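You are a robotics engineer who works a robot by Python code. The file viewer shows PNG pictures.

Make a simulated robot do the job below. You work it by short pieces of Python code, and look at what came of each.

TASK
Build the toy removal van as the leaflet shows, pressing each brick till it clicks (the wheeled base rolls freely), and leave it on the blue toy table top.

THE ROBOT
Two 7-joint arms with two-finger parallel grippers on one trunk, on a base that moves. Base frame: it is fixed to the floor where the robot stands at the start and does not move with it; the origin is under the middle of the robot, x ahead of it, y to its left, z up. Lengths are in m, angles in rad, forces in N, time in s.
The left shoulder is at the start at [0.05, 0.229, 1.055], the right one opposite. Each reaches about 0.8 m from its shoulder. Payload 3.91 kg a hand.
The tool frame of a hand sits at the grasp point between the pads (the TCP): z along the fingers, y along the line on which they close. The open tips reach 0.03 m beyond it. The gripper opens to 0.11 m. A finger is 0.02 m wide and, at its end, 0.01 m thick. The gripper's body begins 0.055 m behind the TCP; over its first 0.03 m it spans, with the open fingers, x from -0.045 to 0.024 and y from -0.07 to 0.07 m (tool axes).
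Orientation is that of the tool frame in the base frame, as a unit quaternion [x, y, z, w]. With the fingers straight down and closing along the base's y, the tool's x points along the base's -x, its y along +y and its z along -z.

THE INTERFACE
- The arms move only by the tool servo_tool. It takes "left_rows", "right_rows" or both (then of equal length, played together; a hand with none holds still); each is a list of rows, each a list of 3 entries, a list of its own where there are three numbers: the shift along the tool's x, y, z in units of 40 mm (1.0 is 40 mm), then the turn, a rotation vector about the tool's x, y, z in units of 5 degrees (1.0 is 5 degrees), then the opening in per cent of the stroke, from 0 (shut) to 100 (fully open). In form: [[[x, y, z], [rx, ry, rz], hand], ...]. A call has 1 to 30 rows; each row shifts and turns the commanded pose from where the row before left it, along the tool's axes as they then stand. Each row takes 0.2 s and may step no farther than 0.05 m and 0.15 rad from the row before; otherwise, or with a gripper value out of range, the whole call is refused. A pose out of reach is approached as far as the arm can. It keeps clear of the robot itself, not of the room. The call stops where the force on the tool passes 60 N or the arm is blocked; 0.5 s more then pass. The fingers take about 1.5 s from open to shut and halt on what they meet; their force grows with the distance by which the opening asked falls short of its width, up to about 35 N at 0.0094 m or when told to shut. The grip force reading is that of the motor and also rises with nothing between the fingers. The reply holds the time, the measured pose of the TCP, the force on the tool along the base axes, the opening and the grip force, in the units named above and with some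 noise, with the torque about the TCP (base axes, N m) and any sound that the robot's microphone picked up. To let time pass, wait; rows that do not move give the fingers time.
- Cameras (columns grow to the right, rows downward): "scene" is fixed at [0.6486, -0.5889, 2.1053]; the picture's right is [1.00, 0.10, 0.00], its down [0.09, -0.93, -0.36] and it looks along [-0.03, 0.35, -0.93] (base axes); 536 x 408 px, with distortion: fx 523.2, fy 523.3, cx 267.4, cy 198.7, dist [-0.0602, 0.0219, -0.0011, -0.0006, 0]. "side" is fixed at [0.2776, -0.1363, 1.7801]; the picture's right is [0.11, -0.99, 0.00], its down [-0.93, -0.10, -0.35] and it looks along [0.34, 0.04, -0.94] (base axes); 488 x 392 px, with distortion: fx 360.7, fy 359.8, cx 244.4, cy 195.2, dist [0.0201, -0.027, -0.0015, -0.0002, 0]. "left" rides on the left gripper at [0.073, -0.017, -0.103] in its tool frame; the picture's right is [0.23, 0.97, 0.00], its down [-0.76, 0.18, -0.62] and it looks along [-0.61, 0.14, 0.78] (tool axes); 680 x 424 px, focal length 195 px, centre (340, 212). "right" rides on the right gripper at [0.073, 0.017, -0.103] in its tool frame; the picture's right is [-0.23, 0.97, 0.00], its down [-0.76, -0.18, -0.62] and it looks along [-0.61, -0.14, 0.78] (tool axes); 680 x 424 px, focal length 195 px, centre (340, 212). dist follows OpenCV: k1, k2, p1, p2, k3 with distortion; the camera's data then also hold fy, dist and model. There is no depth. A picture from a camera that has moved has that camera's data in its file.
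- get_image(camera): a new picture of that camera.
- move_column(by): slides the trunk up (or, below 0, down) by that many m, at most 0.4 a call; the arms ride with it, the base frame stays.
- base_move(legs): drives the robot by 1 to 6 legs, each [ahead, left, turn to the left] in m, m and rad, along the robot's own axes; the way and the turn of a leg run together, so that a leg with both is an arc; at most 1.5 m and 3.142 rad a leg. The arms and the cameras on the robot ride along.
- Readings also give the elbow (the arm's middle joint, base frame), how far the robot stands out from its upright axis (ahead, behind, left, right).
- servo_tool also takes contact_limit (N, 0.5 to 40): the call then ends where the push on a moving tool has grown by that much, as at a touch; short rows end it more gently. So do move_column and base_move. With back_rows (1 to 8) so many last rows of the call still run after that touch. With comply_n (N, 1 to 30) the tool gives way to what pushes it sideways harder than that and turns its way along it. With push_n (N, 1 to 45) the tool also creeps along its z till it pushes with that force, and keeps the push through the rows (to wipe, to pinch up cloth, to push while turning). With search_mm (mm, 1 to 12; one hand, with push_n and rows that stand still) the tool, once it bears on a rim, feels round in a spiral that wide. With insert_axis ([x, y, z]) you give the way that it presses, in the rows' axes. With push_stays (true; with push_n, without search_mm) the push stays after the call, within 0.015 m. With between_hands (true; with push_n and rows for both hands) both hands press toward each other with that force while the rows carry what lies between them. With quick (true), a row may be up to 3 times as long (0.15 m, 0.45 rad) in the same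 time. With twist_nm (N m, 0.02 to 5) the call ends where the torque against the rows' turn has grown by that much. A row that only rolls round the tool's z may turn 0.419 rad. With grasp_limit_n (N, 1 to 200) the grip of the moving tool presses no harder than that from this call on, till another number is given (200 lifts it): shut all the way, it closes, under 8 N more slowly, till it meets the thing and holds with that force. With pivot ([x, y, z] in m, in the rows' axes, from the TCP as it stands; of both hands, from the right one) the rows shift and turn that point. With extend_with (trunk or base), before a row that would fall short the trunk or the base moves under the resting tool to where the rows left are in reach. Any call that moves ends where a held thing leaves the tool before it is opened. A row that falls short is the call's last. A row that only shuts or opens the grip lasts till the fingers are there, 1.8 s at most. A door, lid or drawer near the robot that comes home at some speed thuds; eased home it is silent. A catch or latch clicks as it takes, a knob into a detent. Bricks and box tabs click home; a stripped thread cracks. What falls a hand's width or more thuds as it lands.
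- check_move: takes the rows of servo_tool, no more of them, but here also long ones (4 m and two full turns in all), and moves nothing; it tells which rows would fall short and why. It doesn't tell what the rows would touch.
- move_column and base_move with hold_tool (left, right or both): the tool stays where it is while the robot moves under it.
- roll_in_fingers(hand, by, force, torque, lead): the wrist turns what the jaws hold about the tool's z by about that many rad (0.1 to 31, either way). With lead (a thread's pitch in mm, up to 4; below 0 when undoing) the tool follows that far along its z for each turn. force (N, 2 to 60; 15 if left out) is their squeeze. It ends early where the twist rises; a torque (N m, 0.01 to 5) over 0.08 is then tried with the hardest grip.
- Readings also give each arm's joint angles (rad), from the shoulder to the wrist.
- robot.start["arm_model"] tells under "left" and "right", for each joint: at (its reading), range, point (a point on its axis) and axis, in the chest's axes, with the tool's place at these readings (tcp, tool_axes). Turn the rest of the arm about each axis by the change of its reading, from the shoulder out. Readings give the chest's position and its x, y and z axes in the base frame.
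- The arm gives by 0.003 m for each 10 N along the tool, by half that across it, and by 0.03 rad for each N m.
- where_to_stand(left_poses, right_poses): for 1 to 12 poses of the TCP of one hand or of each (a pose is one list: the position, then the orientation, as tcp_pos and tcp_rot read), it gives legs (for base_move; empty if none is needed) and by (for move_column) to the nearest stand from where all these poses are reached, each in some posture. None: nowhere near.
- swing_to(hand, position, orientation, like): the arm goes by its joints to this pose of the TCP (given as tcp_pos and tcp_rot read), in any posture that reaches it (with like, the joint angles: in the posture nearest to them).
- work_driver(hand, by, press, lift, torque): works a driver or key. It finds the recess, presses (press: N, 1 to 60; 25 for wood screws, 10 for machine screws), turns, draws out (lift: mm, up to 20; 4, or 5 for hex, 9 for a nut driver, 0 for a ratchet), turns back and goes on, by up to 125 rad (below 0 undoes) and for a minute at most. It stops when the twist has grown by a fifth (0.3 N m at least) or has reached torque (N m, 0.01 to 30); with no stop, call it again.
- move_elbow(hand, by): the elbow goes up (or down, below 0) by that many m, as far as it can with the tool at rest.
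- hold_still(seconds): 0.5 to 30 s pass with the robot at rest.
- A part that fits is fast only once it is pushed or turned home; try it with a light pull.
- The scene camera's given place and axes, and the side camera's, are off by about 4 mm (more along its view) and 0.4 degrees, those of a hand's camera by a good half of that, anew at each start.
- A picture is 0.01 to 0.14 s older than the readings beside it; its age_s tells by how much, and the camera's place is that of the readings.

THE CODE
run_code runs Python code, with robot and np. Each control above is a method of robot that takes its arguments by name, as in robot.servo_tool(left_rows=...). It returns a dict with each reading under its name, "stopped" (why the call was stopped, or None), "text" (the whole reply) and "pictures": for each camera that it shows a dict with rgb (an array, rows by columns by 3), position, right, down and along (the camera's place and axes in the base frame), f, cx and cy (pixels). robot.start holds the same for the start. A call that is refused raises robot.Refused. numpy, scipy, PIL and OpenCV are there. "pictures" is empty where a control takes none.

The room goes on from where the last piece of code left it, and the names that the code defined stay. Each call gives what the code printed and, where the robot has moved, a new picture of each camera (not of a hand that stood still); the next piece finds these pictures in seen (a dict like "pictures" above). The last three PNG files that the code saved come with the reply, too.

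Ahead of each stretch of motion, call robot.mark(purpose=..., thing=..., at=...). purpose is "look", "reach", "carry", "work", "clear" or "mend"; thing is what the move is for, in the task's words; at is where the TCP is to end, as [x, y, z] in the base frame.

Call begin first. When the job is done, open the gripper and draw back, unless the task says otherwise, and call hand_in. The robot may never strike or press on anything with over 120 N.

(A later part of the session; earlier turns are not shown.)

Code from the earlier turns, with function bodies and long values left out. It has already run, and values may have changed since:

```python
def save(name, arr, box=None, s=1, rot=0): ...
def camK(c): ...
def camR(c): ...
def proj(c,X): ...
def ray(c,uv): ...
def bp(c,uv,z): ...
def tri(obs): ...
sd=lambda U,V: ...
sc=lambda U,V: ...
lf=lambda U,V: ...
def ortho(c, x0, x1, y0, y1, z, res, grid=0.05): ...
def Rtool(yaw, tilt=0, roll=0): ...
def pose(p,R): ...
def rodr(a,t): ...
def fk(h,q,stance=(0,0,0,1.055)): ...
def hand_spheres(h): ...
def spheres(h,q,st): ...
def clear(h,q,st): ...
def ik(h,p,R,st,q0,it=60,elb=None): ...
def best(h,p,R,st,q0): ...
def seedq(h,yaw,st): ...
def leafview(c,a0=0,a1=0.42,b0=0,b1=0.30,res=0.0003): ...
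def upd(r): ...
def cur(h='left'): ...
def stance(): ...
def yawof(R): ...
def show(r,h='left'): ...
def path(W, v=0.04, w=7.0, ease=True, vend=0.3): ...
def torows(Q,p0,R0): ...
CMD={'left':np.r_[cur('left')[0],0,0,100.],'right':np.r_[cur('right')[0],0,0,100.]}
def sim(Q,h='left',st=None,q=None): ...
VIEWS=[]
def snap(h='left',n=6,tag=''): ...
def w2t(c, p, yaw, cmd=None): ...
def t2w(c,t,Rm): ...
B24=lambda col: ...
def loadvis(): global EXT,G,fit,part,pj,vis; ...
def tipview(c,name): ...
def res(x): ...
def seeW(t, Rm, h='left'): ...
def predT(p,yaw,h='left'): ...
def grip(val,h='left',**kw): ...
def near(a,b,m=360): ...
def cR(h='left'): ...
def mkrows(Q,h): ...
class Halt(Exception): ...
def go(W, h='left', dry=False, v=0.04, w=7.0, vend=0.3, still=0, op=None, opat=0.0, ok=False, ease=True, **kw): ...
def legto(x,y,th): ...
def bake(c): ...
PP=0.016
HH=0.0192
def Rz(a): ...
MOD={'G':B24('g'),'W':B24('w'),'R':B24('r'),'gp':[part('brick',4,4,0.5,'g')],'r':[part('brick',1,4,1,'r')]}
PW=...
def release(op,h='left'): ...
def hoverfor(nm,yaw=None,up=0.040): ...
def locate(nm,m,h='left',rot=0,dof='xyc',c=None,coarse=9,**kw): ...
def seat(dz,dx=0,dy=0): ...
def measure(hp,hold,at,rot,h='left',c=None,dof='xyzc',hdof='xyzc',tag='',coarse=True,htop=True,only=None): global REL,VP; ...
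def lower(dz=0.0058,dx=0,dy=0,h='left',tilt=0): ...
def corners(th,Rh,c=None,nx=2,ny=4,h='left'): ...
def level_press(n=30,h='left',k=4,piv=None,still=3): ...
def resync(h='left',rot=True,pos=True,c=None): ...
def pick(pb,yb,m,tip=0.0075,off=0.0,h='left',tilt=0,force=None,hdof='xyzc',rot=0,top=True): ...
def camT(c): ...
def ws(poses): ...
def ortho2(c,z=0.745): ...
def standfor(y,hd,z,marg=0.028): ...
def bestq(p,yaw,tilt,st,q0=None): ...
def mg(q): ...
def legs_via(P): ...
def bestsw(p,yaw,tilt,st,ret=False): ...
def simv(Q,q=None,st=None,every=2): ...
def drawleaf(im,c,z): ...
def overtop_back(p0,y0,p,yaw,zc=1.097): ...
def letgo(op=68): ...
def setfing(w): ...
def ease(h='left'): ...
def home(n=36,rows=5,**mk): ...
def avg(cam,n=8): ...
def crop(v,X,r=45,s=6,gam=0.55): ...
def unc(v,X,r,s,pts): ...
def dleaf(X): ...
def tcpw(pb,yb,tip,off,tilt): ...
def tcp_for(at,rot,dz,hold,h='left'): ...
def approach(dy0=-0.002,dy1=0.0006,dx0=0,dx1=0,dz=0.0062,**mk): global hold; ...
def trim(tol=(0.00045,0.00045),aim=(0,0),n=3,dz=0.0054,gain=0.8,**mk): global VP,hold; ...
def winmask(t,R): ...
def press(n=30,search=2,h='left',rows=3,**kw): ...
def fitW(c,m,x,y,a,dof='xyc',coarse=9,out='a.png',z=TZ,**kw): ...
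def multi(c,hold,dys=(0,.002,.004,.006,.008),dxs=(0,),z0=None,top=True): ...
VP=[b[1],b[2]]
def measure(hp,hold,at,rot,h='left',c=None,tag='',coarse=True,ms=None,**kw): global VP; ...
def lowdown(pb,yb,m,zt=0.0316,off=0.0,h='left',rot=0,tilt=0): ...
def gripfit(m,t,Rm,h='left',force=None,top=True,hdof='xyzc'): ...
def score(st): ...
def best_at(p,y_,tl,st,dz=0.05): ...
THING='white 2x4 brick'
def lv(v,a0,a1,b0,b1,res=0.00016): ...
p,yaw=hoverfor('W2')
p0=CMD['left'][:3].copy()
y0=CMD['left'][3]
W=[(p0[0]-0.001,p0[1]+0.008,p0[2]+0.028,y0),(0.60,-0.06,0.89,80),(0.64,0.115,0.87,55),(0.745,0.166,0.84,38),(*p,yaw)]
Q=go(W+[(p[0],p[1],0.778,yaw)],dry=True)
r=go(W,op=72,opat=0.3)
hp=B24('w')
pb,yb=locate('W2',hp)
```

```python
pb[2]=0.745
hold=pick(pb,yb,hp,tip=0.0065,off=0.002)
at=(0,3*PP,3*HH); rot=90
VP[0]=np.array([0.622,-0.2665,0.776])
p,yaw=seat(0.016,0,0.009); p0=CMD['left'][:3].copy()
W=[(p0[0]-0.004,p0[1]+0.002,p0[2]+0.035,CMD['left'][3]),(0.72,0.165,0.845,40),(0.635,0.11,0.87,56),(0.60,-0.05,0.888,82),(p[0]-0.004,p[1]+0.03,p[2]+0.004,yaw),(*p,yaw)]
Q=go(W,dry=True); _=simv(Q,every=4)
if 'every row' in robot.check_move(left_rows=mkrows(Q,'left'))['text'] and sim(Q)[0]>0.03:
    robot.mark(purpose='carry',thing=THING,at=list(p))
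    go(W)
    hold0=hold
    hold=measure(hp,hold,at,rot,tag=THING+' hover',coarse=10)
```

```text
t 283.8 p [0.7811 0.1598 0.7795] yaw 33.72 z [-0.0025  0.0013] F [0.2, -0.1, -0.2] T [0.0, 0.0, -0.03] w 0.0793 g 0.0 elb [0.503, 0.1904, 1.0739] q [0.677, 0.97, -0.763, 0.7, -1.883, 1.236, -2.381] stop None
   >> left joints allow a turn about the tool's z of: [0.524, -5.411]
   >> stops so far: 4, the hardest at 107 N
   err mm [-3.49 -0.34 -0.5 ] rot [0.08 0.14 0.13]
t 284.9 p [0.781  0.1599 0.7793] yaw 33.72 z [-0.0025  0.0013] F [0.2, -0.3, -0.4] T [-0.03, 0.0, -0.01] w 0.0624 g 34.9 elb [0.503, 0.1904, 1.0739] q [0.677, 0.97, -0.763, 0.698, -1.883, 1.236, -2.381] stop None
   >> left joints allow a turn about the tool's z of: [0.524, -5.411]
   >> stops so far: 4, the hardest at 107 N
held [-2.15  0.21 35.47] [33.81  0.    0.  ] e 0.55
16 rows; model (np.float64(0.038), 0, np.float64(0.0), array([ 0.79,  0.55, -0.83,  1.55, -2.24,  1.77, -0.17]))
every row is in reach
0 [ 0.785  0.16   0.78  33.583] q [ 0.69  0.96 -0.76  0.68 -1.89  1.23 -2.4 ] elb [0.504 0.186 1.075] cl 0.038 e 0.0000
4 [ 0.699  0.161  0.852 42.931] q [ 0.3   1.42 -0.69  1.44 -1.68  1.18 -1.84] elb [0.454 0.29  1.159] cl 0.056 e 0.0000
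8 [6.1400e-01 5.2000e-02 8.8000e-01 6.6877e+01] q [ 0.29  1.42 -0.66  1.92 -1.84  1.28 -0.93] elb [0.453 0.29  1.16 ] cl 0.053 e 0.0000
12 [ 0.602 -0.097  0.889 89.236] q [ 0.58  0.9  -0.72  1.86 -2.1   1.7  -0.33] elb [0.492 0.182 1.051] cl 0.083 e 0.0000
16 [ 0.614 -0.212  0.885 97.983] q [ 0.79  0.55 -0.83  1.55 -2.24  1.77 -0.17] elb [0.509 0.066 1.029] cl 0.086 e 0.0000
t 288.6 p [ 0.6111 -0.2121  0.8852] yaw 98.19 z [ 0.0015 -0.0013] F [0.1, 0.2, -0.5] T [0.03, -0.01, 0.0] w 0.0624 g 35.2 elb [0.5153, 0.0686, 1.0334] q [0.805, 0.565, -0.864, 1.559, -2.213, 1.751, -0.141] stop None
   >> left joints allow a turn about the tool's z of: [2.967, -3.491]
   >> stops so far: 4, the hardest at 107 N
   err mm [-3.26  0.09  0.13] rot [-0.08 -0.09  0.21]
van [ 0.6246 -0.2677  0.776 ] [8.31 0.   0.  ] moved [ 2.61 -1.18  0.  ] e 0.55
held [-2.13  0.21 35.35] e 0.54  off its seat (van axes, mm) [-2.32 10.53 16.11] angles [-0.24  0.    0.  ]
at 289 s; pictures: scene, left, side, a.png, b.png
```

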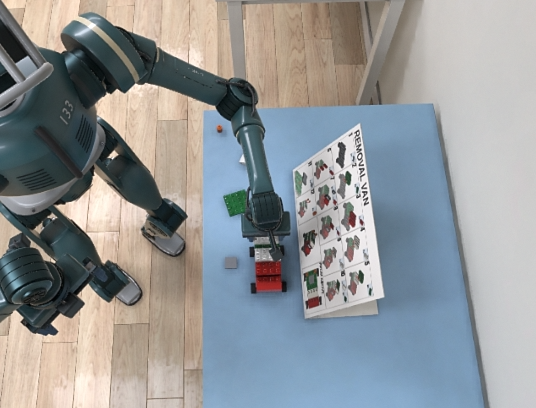

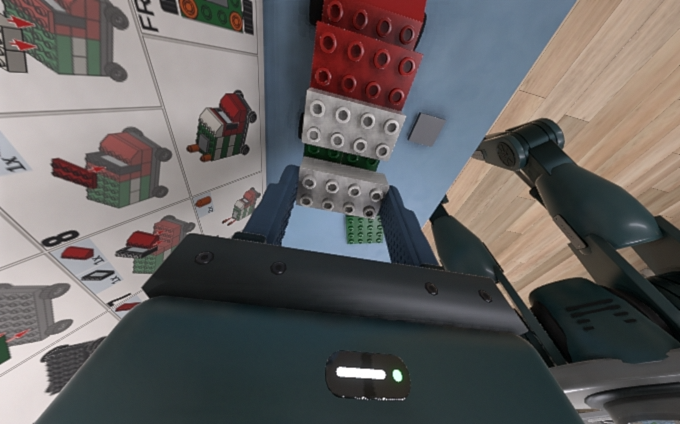

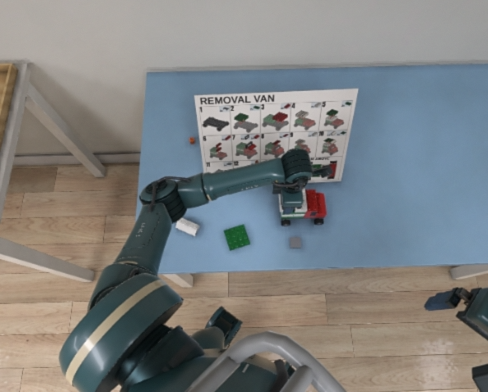

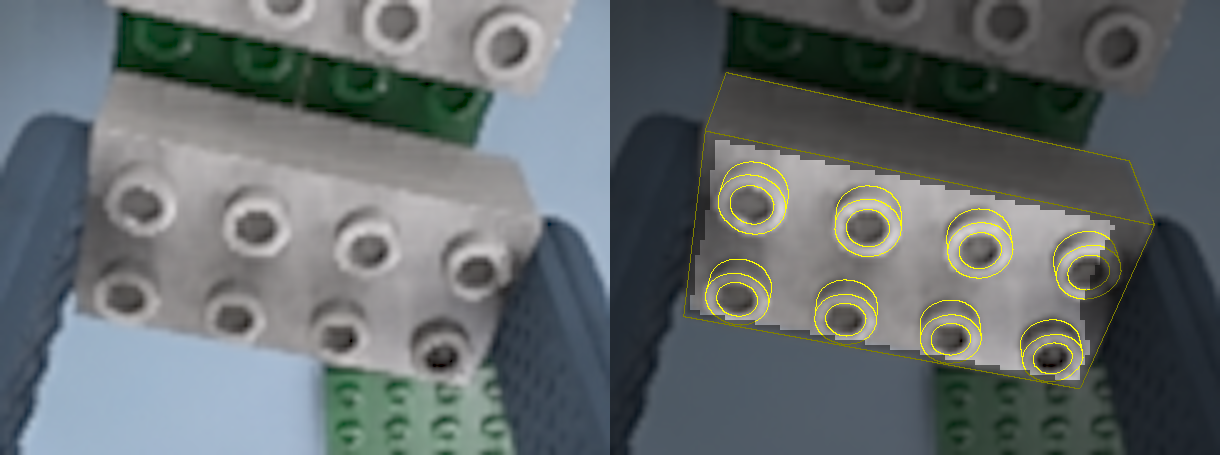

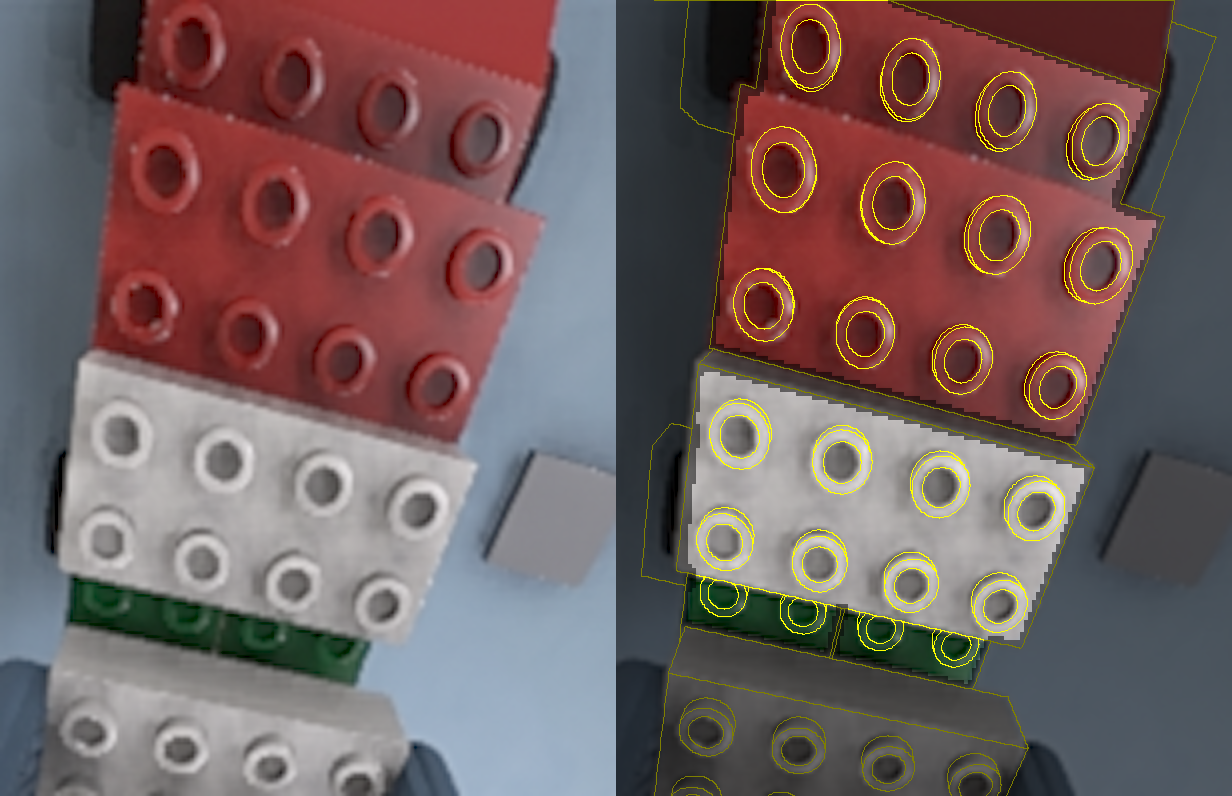

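```python
approach(0.003,-0.0006,dz=0.0058,hdof='')
if trim(tol=(.0004,.0005),aim=(0,-0.0001),n=4,hdof='',dz=0.0055): ok=home(35,7)
```

```text
t 290.1 p [ 0.6189 -0.2224  0.8758] yaw 98.19 z [ 0.0015 -0.0013] F [0.7, 0.3, -0.1] T [-0.03, -0.01, 0.02] w 0.0624 g 34.8 elb [0.5126, 0.0599, 1.0318] q [0.82, 0.529, -0.881, 1.487, -2.229, 1.719, -0.164] stop None
   >> left joints allow a turn about the tool's z of: [2.967, -3.491]
   >> stops so far: 4, the hardest at 107 N
   err mm [0.62 0.46 1.04] rot [-0.07 -0.09 -0.03]
van [ 0.6222 -0.2682  0.7759] [8.45 0.   0.  ] moved [-2.4  -0.57 -0.14] e 0.57
held [-2.13  0.21 35.35] e 0.00  off its seat (van axes, mm) [ 2.57 -0.39  5.94] angles [-0.14  0.    0.  ]
t 290.8 p [ 0.6145 -0.2225  0.8741] yaw 98.11 z [0.0013 0.0015] F [-0.2, 0.4, -0.2] T [0.01, -0.01, 0.0] w 0.0624 g 35.6 elb [0.5099, 0.058, 1.0296] q [0.801, 0.518, -0.855, 1.494, -2.25, 1.735, -0.169] stop None
   >> left joints allow a turn about the tool's z of: [2.967, -3.491]
   >> stops so far: 4, the hardest at 107 N
   err mm [-1.71  0.43 -0.66] rot [ 0.09 -0.08 -0.11]
van [ 0.6227 -0.2681  0.7759] [8.55 0.   0.  ] moved [0.45 0.19 0.01] e 0.58
held [-2.13  0.21 35.35] e 0.00  off its seat (van axes, mm) [ 0.13 -0.28  5.93] angles [-0.25  0.    0.  ]
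t 292.4 p [ 0.6157 -0.2275  0.8676] yaw 98.19 z [ 0.0051 -0.0124] F [-2.8, -1.1, 34.3] T [0.1, 0.27, 0.02] w 0.0624 g 35.2 elb [0.5078, 0.0524, 1.0274] q [0.799, 0.508, -0.862, 1.466, -2.255, 1.702, -0.182] stop None
   >> left joints allow a turn about the tool's z of: [2.967, -3.491]
   >> heard: click
   >> stops so far: 4, the hardest at 107 N
   moved mm [ 1.2 -5.  -6.5] [-1.68, -0.37, 22.26]
van [ 0.6246 -0.2701  0.7732] [8.88 0.   0.  ] moved [ 1.91 -2.05 -2.65] e 0.99
held [-2.17  0.2  35.35] e 0.54  off its seat (van axes, mm) [-0.75 -3.06  2.08] angles [-0.59  0.    0.  ]
CLICK
at 292 s; pictures: scene, right, left, side, a.png, b.png
```

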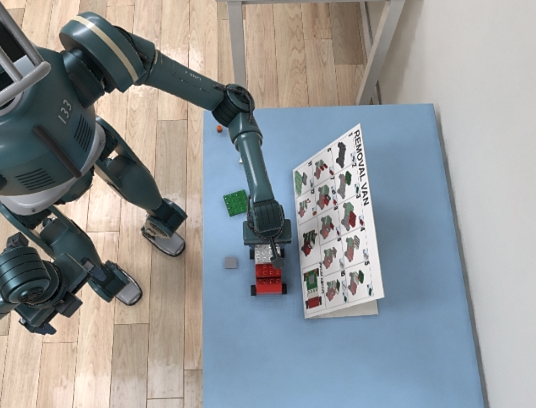

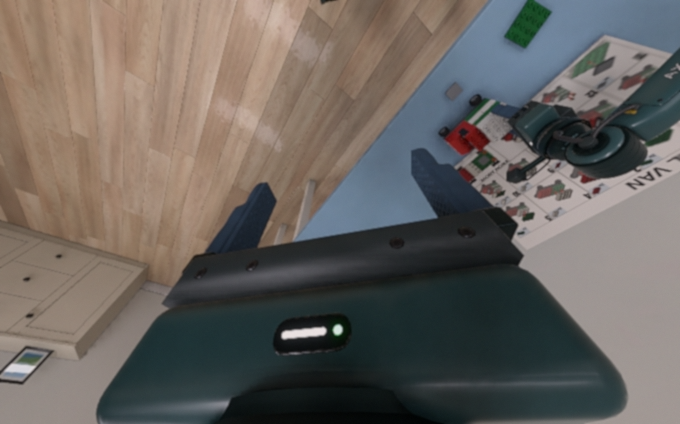

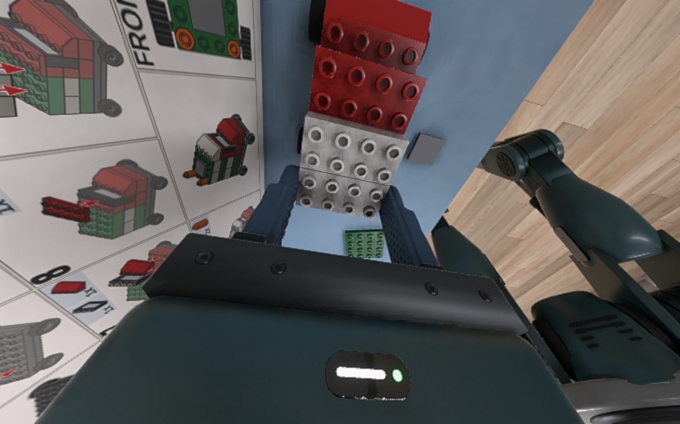

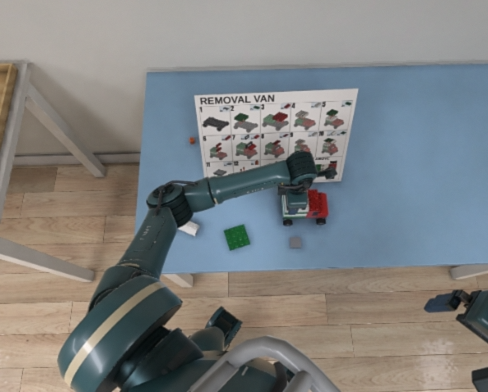

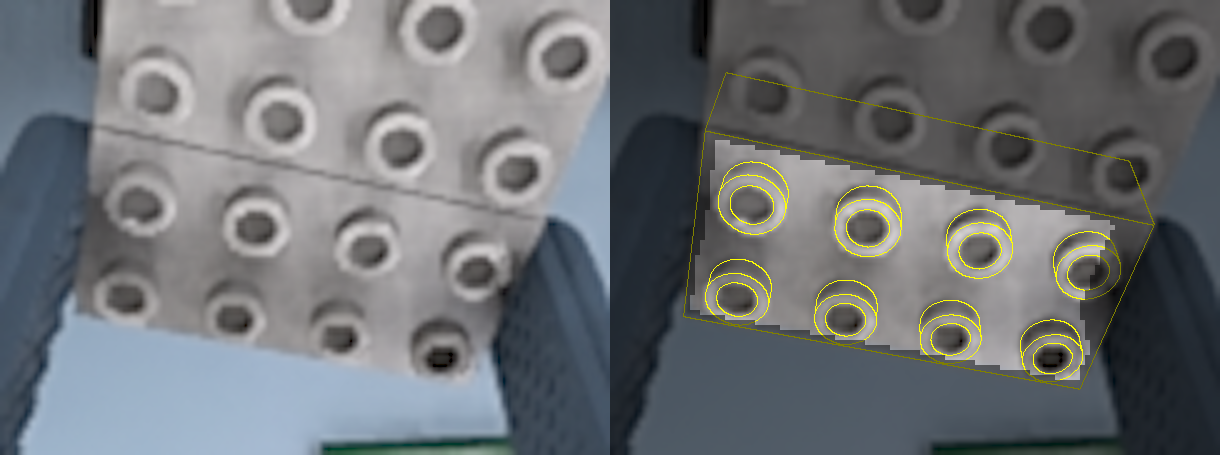

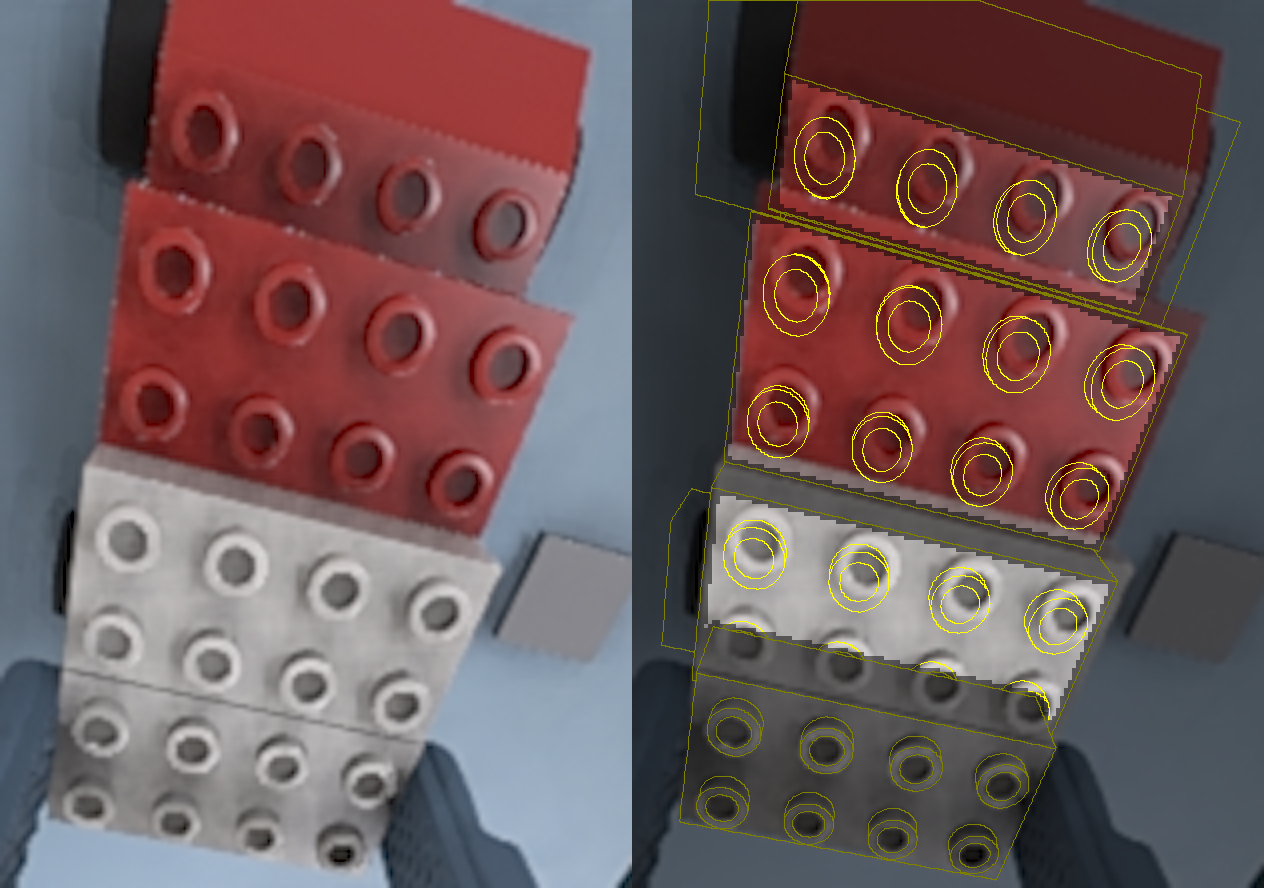

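```python
letgo(68)
def vanfromhold():
    global VP
    p_,a_=seeW(*hold,'left'); y_=near(a_[0]-rot,VP[1]); VP=[p_-Rz(y_).apply(np.array(at)),y_]; print('van',np.round(VP[0],4),round(VP[1],2)); VP[0][2]=0.776
vanfromhold()
THING='white slope brick'; hp=MOD['ws']
x=fitW([v for v in VIEWS if v['tag']=='after base 2'][-1],hp,*PW['ws'],coarse=5); print(x)
p,yaw=hoverfor('ws',PW['ws'][2]-180); p=p+Rtool(yaw).apply([-0.0025,0,0]); p0=CMD['left'][:3].copy(); y0=CMD['left'][3]
W=[(p0[0]-0.001,p0[1]+0.008,p0[2]+0.025,y0),(0.575,-0.08,0.885,45),(p[0]+0.003,p[1]-0.012,p[2]+0.02,yaw+7),(*p,yaw)]
Q=go(W+[(p[0],p[1],0.778,yaw)],dry=True,w=8.3); _=simv(Q,every=3)
if 'every row' in robot.check_move(left_rows=mkrows(Q,'left'))['text']:
    robot.mark(purpose='reach',thing=THING,at=list(p))
    go(W,w=8.3,op=74,opat=0.3)
    pb,yb=locate('ws',hp)
```

```text
t 293.4 p [ 0.6156 -0.2244  0.8676] yaw 98.03 z [ 0.0032 -0.0054] F [0.4, 0.0, 1.2] T [-0.14, -0.03, -0.02] w 0.0624 g 34.8 elb [0.5077, 0.056, 1.026] q [0.798, 0.52, -0.866, 1.489, -2.251, 1.714, -0.169] stop None
   >> left joints allow a turn about the tool's z of: [2.967, -3.491]
   >> stops so far: 4, the hardest at 107 N
   moved mm [-0.1  3.1  0. ] [-0.83, -0.14, 11.01]
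t 294.0 p [ 0.6142 -0.2243  0.8688] yaw 98.60 z [0.0039 0.0045] F [-0.3, -0.5, 0.0] T [0.03, -0.01, -0.01] w 0.0744 g 0.1 elb [0.5078, 0.0544, 1.0254] q [0.799, 0.517, -0.869, 1.482, -2.255, 1.719, -0.162] stop None
   >> left joints allow a turn about the tool's z of: [2.967, -3.491]
   >> stops so far: 4, the hardest at 107 N
van [ 0.6206 -0.2697  0.7758] 8.31
(array([0.53355256, 0.06106425, 0.743     ]), np.float64(162.3656261849438), 0.4056187868118286)
18 rows; model (np.float64(0.079), 0, np.float64(0.0), array([ 0.27,  1.4 , -1.04,  1.98, -2.11,  0.98, -2.17]))
every row is in reach
0 [ 0.614 -0.224  0.869 98.218] q [ 0.8   0.52 -0.87  1.48 -2.25  1.72 -0.17] elb [0.508 0.055 1.027] cl 0.079 e 0.0000
3 [ 0.602 -0.171  0.892 86.093] q [ 0.75  0.7  -0.83  1.71 -2.16  1.76 -0.33] elb [0.509 0.111 1.038] cl 0.095 e 0.0000
6 [ 0.587 -0.119  0.889 62.425] q [ 0.67  0.89 -0.85  1.87 -2.08  1.68 -0.71] elb [0.501 0.169 1.056] cl 0.106 e 0.0000
9 [ 0.571 -0.065  0.883 38.758] q [ 0.59  1.09 -0.86  2.   -2.02  1.55 -1.12] elb [0.486 0.224 1.087] cl 0.121 e 0.0000
12 [ 5.540e-01 -6.000e-03  8.660e-01  1.509e+01] q [ 0.46  1.31 -0.89  2.09 -1.99  1.34 -1.56] elb [0.465 0.271 1.131] cl 0.133 e 0.0000
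15 [ 0.539  0.046  0.835 -8.577] q [ 0.34  1.47 -0.97  2.1  -2.01  1.1  -2.  ] elb [0.449 0.294 1.168] cl 0.137 e 0.0000
18 [  0.535   0.062   0.778 -17.689] q [ 0.27  1.4  -1.04  1.98 -2.11  0.98 -2.17] elb [0.448 0.29  1.144] cl 0.118 e 0.0000
t 297.9 p [0.5353 0.063  0.8105] yaw -17.61 z [0.0003 0.002 ] F [0.1, -0.6, -0.4] T [0.0, -0.01, -0.02] w 0.0816 g 0.0 elb [0.4472, 0.2986, 1.1683] q [0.312, 1.475, -1.037, 2.063, -2.056, 1.005, -2.161] stop None
   >> left joints allow a turn about the tool's z of: [0.698, -5.061]
   >> stops so far: 4, the hardest at 107 N
   err mm [ 0.08  0.88 -1.  ] rot [ 0.11 -0.02  0.08]
ws at [0.5342 0.0611 0.7443] yaw 162.42 e 0.36 free z [0.5332 0.0611 0.746 ] gap 0.65
at 298 s; pictures: scene, right, left, side, a.png
```

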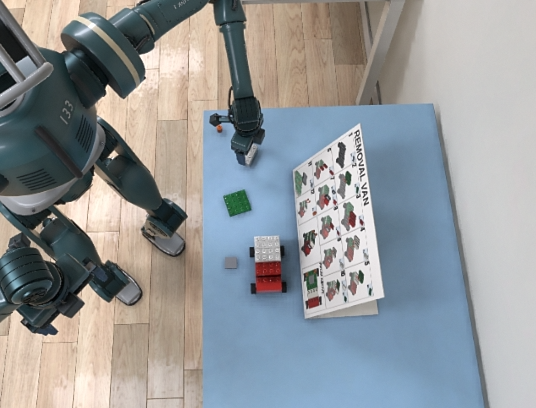

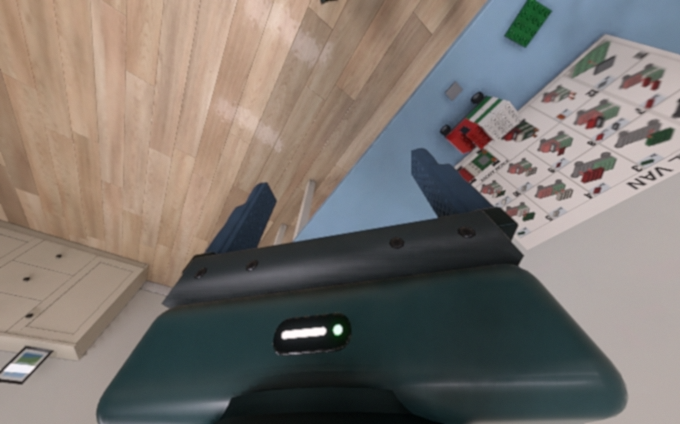

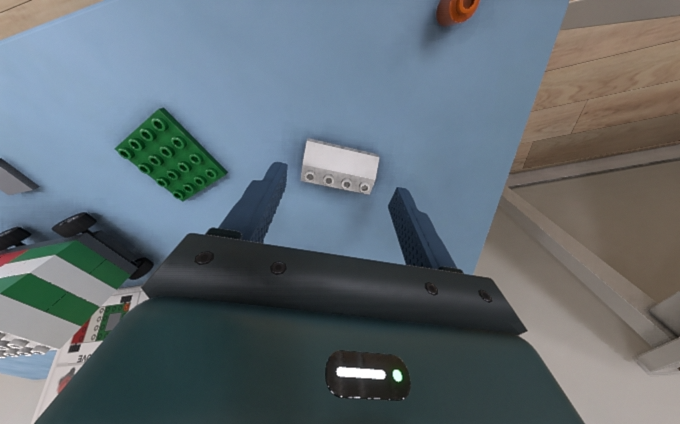

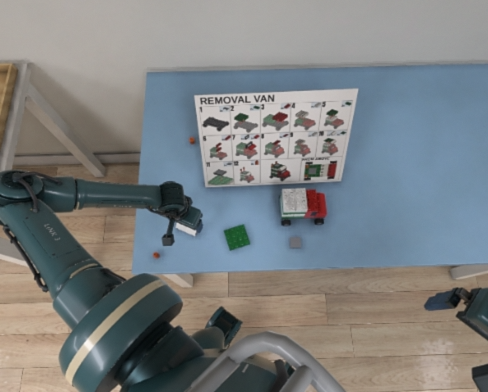

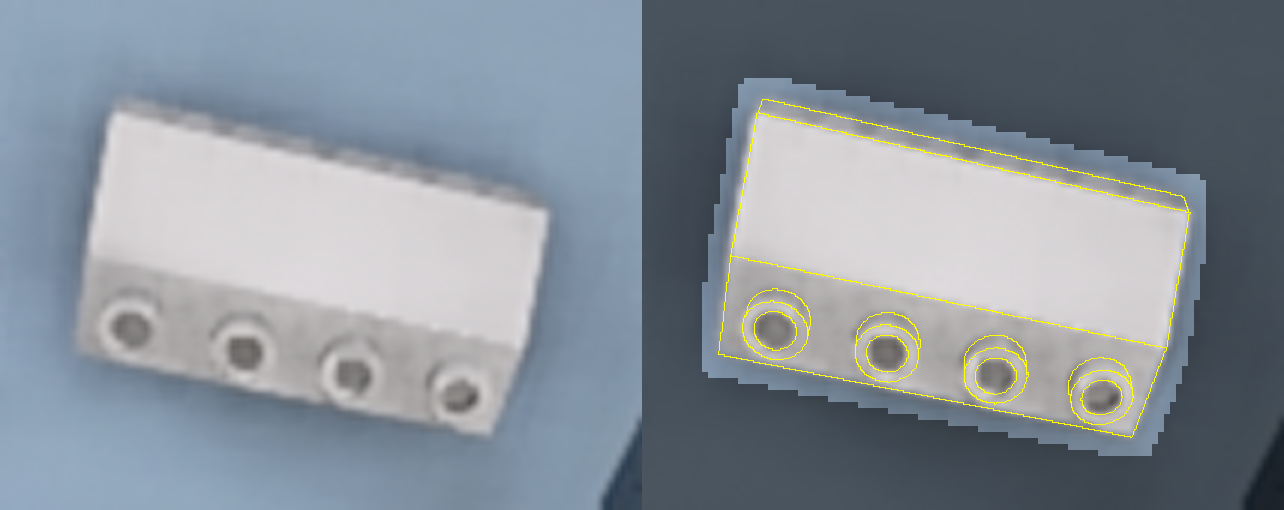

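```python
pb[2]=0.7446
hold=pick(pb,yb-180,hp,tip=0.0058,off=-0.0025,rot=180)
at=(0,-PP,3*HH+0.0064); rot=-90
p,yaw=seat(0.018,0,-0.009); yaw=near(yaw,98); p0=CMD['left'][:3].copy(); y0=CMD['left'][3]; print(p,yaw)
W=[(p0[0],p0[1]-0.004,p0[2]+0.03,y0+2),(0.565,-0.09,0.885,35),(0.603,-0.225,0.912,80),(p[0]-0.002,p[1]+0.004,p[2]+0.012,yaw-2),(*p,yaw)]
Q=go(W,dry=True,w=8.3); _=simv(Q,every=2)
if 'every row' in robot.check_move(left_rows=mkrows(Q,'left'))['text'] and sim(Q)[0]>0.03:
    robot.mark(purpose='carry',thing=THING,at=list(p))
    go(W,w=8.3)
    hold0=hold
    hold=measure(hp,hold,at,rot,tag=THING+' hover',coarse=10)
```

```text
t 299.8 p [0.5376 0.0613 0.7779] yaw -17.49 z [0.0046 0.0033] F [-0.3, 0.1, 0.7] T [0.02, -0.02, -0.01] w 0.0816 g 0.1 elb [0.4506, 0.2896, 1.1448] q [0.291, 1.389, -1.058, 1.972, -2.112, 0.979, -2.168] stop None
   >> left joints allow a turn about the tool's z of: [0.873, -5.236]
   >> stops so far: 4, the hardest at 107 N
   err mm [ 1.05  0.98 -1.  ] rot [ 0.19 -0.26  0.09]
t 300.8 p [0.5375 0.0614 0.7778] yaw -17.49 z [0.0046 0.0033] F [-0.1, 0.4, -0.2] T [0.0, -0.03, 0.0] w 0.0624 g 34.9 elb [0.4506, 0.2896, 1.1448] q [0.29, 1.389, -1.058, 1.972, -2.112, 0.979, -2.168] stop None
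   >> left joints allow a turn about the tool's z of: [0.873, -5.236]
   >> stops so far: 4, the hardest at 107 N
held [ 3.14  0.36 34.48] [162.49   0.     0.  ] e 0.63
[ 0.62414086 -0.29129059  0.89248061] 98.23927761050973
17 rows; model (np.float64(0.092), 17, np.float64(0.0), array([ 0.94,  0.31, -0.87,  1.24, -2.3 ,  1.75, -0.2 ]))
every row is in reach
0 [  0.537   0.06    0.779 -17.578] q [ 0.29  1.39 -1.06  1.98 -2.1   0.98 -2.17] elb [0.449 0.289 1.144] cl 0.117 e 0.0000
2 [  0.538   0.046   0.827 -11.333] q [ 0.35  1.45 -1.    2.09 -2.03  1.09 -2.04] elb [0.45  0.293 1.164] cl 0.133 e 0.0000
4 [5.45e-01 1.00e-03 8.56e-01 4.32e+00] q [ 0.44  1.34 -0.93  2.11 -2.01  1.29 -1.73] elb [0.462 0.276 1.137] cl 0.139 e 0.0000
6 [ 0.555 -0.045  0.872 19.972] q [ 0.54  1.17 -0.89  2.07 -2.02  1.47 -1.42] elb [0.478 0.243 1.101] cl 0.138 e 0.0000
8 [ 0.565 -0.092  0.886 35.624] q [ 0.63  1.   -0.87  1.99 -2.05  1.62 -1.13] elb [0.493 0.2   1.071] cl 0.132 e 0.0000
10 [ 0.577 -0.137  0.899 51.276] q [ 0.71  0.84 -0.86  1.88 -2.08  1.72 -0.86] elb [0.506 0.153 1.053] cl 0.126 e 0.0000
12 [ 0.59  -0.183  0.909 66.928] q [ 0.79  0.68 -0.86  1.74 -2.13  1.79 -0.61] elb [0.514 0.103 1.043] cl 0.120 e 0.0000
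14 [ 0.606 -0.235  0.912 82.58 ] q [ 0.87  0.51 -0.86  1.54 -2.2   1.82 -0.38] elb [0.517 0.046 1.04 ] cl 0.111 e 0.0000
16 [ 0.622 -0.286  0.905 95.677] q [ 0.94  0.34 -0.87  1.29 -2.28  1.78 -0.23] elb [ 0.513 -0.01   1.045] cl 0.100 e 0.0000
17 [ 0.624 -0.291  0.892 98.239] q [ 0.94  0.31 -0.87  1.24 -2.3   1.75 -0.2 ] elb [ 0.509 -0.016  1.043] cl 0.092 e 0.0000
t 304.7 p [ 0.6244 -0.2914  0.8905] yaw 98.60 z [ 0.0087 -0.0022] F [0.5, -0.3, 0.6] T [-0.01, 0.01, 0.01] w 0.0624 g 35.3 elb [0.5177, -0.0096, 1.0495] q [0.958, 0.337, -0.93, 1.248, -2.257, 1.714, -0.168] stop None
   >> left joints allow a turn about the tool's z of: [2.967, -3.491]
   >> stops so far: 4, the hardest at 107 N
   err mm [ 0.26 -0.11 -1.98] rot [-0.13 -0.5   0.36]
van [ 0.621  -0.2688  0.7774] [7.77 0.   0.  ] moved [0.36 0.88 1.38] e 0.48
held [ 3.51  0.26 33.74] e 0.52  off its seat (van axes, mm) [ -0.14 -10.2   17.36] angles [0.56 0.   0.  ]
at 305 s; pictures: scene, left, side, a.png, b.png
```

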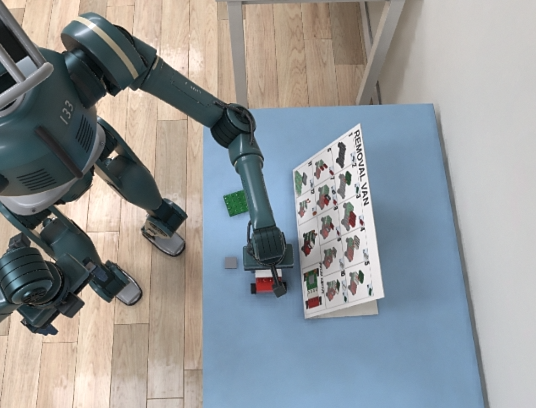

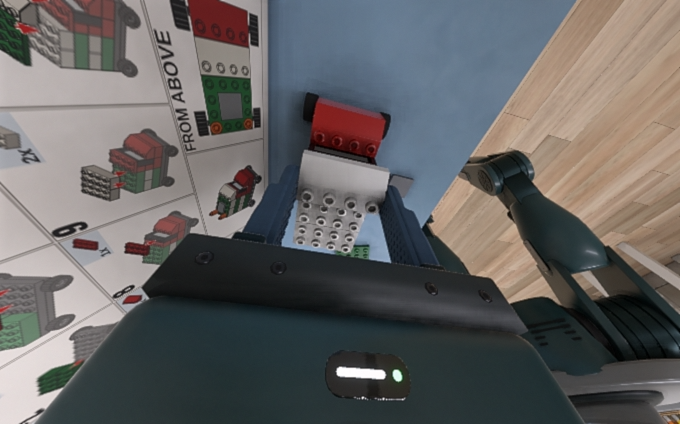

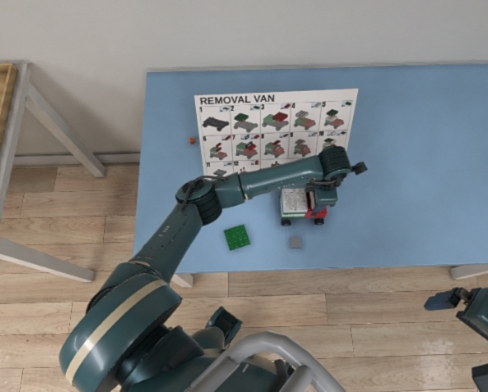

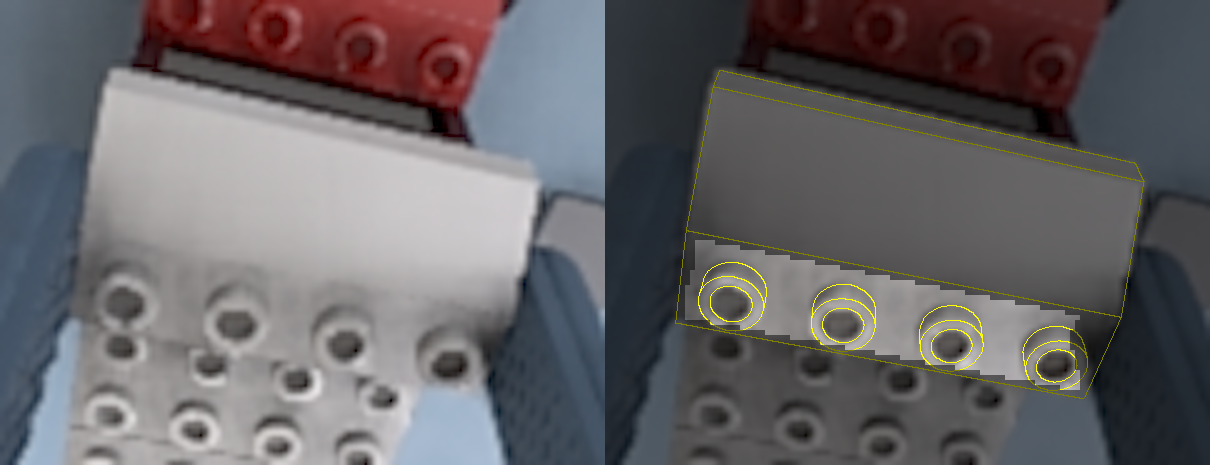

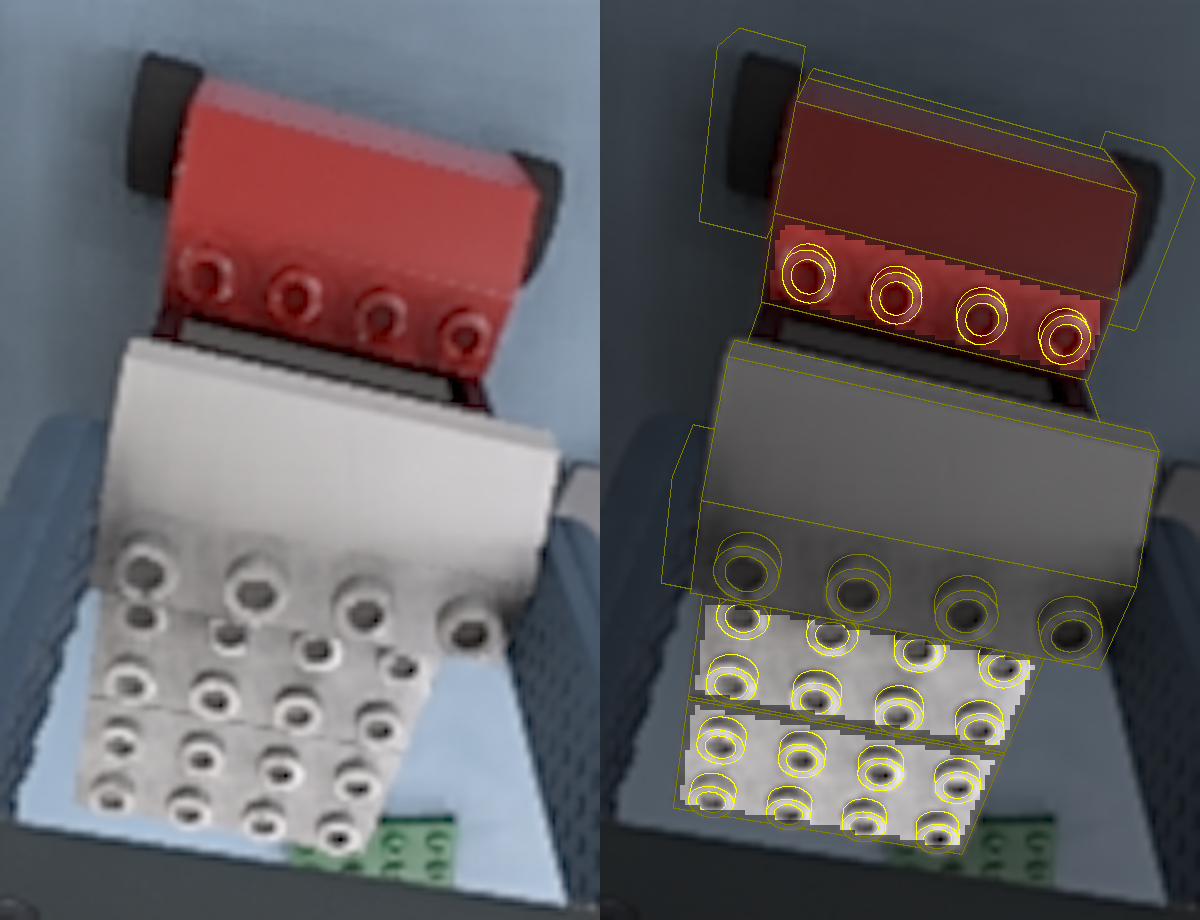

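```python
hold=(np.array([0.0033,0.00025,0.0341]),hold[1])
c=VIEWS[-1]; y_old=CMD['left'][3]; resync(pos=False,c=c); VP[1]+=CMD['left'][3]-y_old
hold=measure(hp,hold,at,rot,c=c,hdof='',coarse=3)
approach(-0.003,0.0007,dz=0.0058,hdof='')
if trim(tol=(.0004,.0006),aim=(0,0.0002),n=4,hdof='',dz=0.0055): ok=home(36,7,hdof='',ms=[(0,0),(0,-0.003),(0,0.002)])
```

```text
van [ 0.6213 -0.2691  0.7774] [8.19 0.   0.  ] moved [ 0.33 -0.23 -0.02] e 0.48
held [ 3.3   0.25 34.1 ] e 0.00  off its seat (van axes, mm) [-0.36 -9.82 17.03] angles [ 0.39 -0.19  0.41]
t 306.2 p [ 0.6244 -0.2813  0.8787] yaw 98.11 z [-0.0026 -0.003 ] F [-0.3, -0.6, -0.2] T [0.01, 0.03, 0.0] w 0.0624 g 35.2 elb [0.5128, 0.0003, 1.0452] q [0.932, 0.363, -0.932, 1.262, -2.248, 1.695, -0.185] stop None
   >> left joints allow a turn about the tool's z of: [2.967, -3.491]
   >> stops so far: 4, the hardest at 107 N
   err mm [ 1.12 -0.4  -2.56] rot [-0.17  0.15  0.02]
van [ 0.6203 -0.2684  0.7778] [8.34 0.   0.  ] moved [-1.03  0.62  0.44] e 0.51
held [ 3.3   0.25 34.1 ] e 0.00  off its seat (van axes, mm) [ 0.88 -0.06  5.36] angles [-0.15  0.    0.  ]
t 306.9 p [ 0.6235 -0.2803  0.8795] yaw 98.12 z [-0.0117  0.0048] F [-0.4, -1.0, -1.1] T [0.0, 0.0, 0.04] w 0.0624 g 35.2 elb [0.5134, -0.0023, 1.0429] q [0.937, 0.36, -0.932, 1.257, -2.241, 1.707, -0.187] stop None
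   >> left joints allow a turn about the tool's z of: [2.967, -3.491]
   >> stops so far: 4, the hardest at 107 N
   err mm [ 0.95  0.5  -1.76] rot [0.28 0.67 0.02]
van [ 0.6206 -0.268   0.7759] [8.58 0.   0.  ] moved [ 0.33  0.47 -1.9 ] e 0.53
held [ 3.3   0.25 34.1 ] e 0.00  off its seat (van axes, mm) [-0.29 -0.26  7.26] angles [-0.39  0.    0.  ]
t 308.6 p [ 0.6242 -0.2853  0.8766] yaw 98.03 z [-0.0007 -0.01  ] F [-0.8, -0.4, 36.7] T [0.15, 0.18, 0.07] w 0.0624 g 34.9 elb [0.5138, -0.0052, 1.0436] q [0.937, 0.353, -0.937, 1.234, -2.246, 1.676, -0.195] stop None
   >> left joints allow a turn about the tool's z of: [2.967, -3.491]
   >> stops so far: 4, the hardest at 107 N
   moved mm [ 0.7 -5.  -2.9] [-0.69, -0.28, 24.8]
starts [0.98, 0.5, 0.96] van moved [ 0.52 -4.79  0.92]
van [ 0.6212 -0.2728  0.7768] [8.44 0.   0.  ] moved [ 0.01 -0.03  0.03] e 0.50
held [ 3.3   0.25 34.1 ] e 0.00  off its seat (van axes, mm) [-0.11 -0.46  3.41] angles [-0.25  0.    0.  ]
no click
at 309 s; pictures: scene, right, left, side, b.png
```

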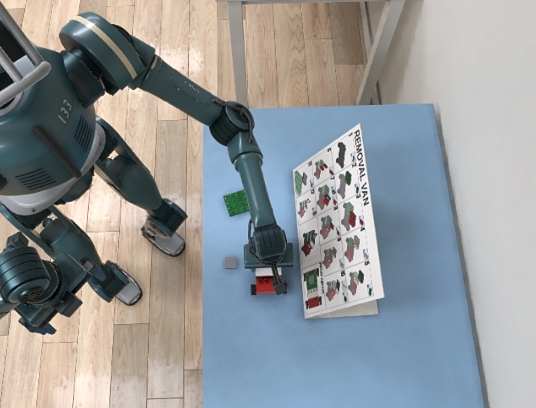

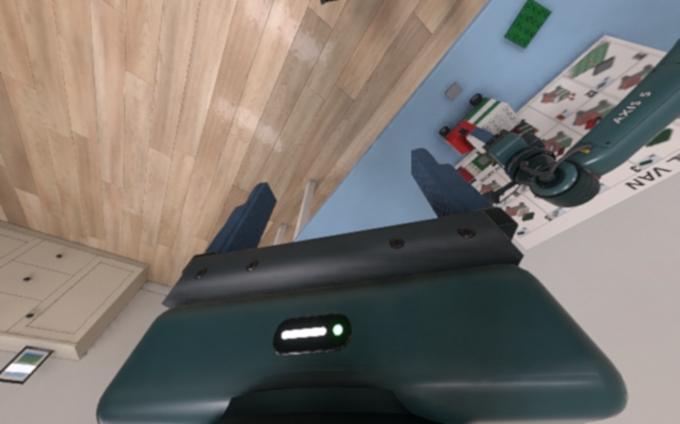

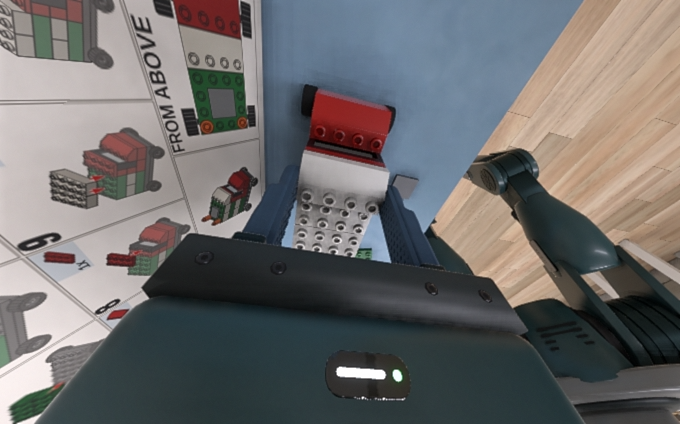

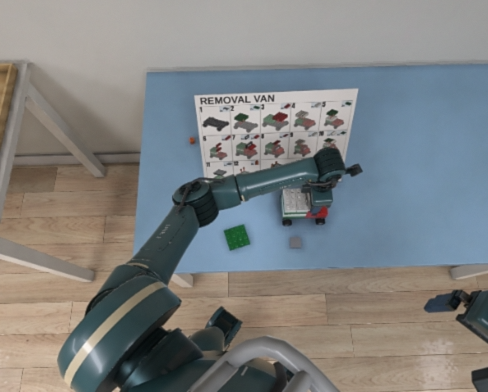

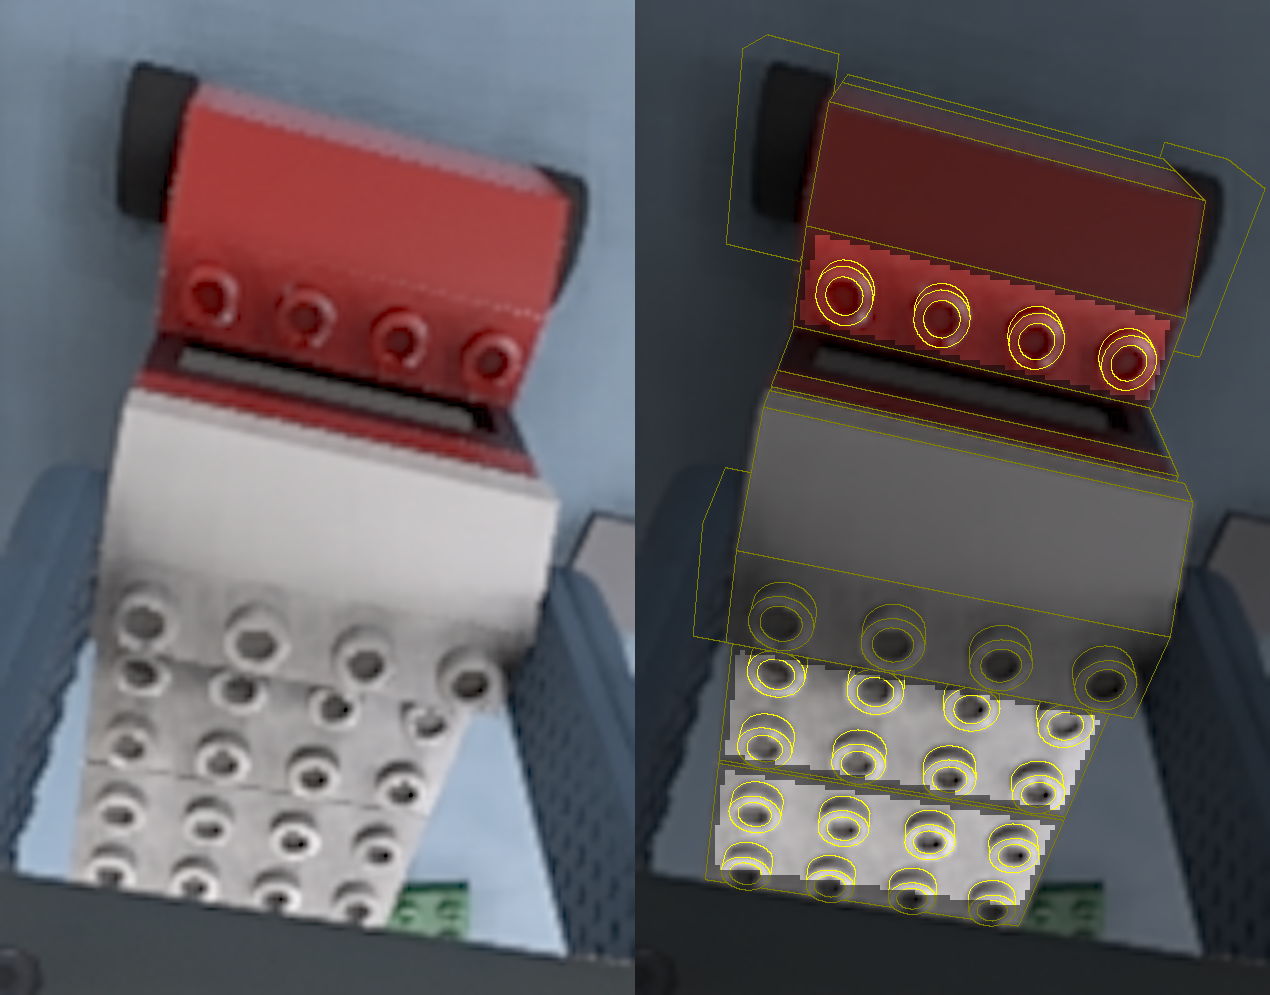

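```python
ease(); resync(pos=False)
MS=[(0,0),(0,0.003),(0,-0.002)]
hold=measure(hp,hold,at,rot,tag=THING+' eased',hdof='',ms=MS)
p1,yaw=seat(0.0062,0,REL[1]); p2,_=seat(0.0058,0,0.0014); yaw=near(yaw,CMD['left'][3])
robot.mark(purpose='mend',thing=THING,at=list(p2))
go([(*p1,yaw),(*p2,yaw)],v=0.002,ease=False,contact_limit=4)
hold=measure(hp,hold,at,rot,tag=THING+' renudged',hdof='',ms=MS)
```

```text
t 309.6 p [ 0.6233 -0.2808  0.8769] yaw 98.11 z [-0.0056 -0.0004] F [-0.2, -0.1, 3.7] T [-0.01, -0.03, -0.01] w 0.0624 g 34.6 elb [0.5143, -0.0027, 1.042] q [0.935, 0.363, -0.941, 1.258, -2.239, 1.691, -0.183] stop None
   >> left joints allow a turn about the tool's z of: [2.967, -3.491]
   >> stops so far: 4, the hardest at 107 N
   moved mm [-0.9  4.5  0.3] [-0.79, 0.08, 14.9]
starts [0.91, 0.49, 0.93] van moved [-1.13  4.6  -0.21]
van [ 0.62   -0.2682  0.7766] [8.28 0.   0.  ] moved [-0.01  0.01 -0.02] e 0.49
held [ 3.3   0.25 34.1 ] e 0.00  off its seat (van axes, mm) [-0.04 -0.59  3.94] angles [-0.07  0.02 -0.32]
t 310.7 p [ 0.6226 -0.2794  0.8775] yaw 98.03 z [0.0026 0.003 ] F [-0.7, 0.8, 0.0] T [0.02, 0.05, -0.05] w 0.0624 g 34.9 elb [0.5147, 0.0011, 1.0433] q [0.934, 0.368, -0.944, 1.271, -2.244, 1.693, -0.175] stop None
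   >> left joints allow a turn about the tool's z of: [2.967, -3.491]
   >> stops so far: 4, the hardest at 107 N
   err mm [ 0.7  -0.07 -3.02] rot [ 0.17 -0.15 -0.16]
starts [0.54, 0.51, 0.87] van moved [-0.48  1.65  0.77]
van [ 0.6197 -0.267   0.7779] [8.21 0.   0.  ] moved [ 0.16 -0.45  0.46] e 0.50
held [ 3.3   0.25 34.1 ] e 0.00  off its seat (van axes, mm) [0.16 0.16 4.57] angles [0.07 0.   0.  ]
at 311 s; pictures: scene, right, left, side, b.png
```

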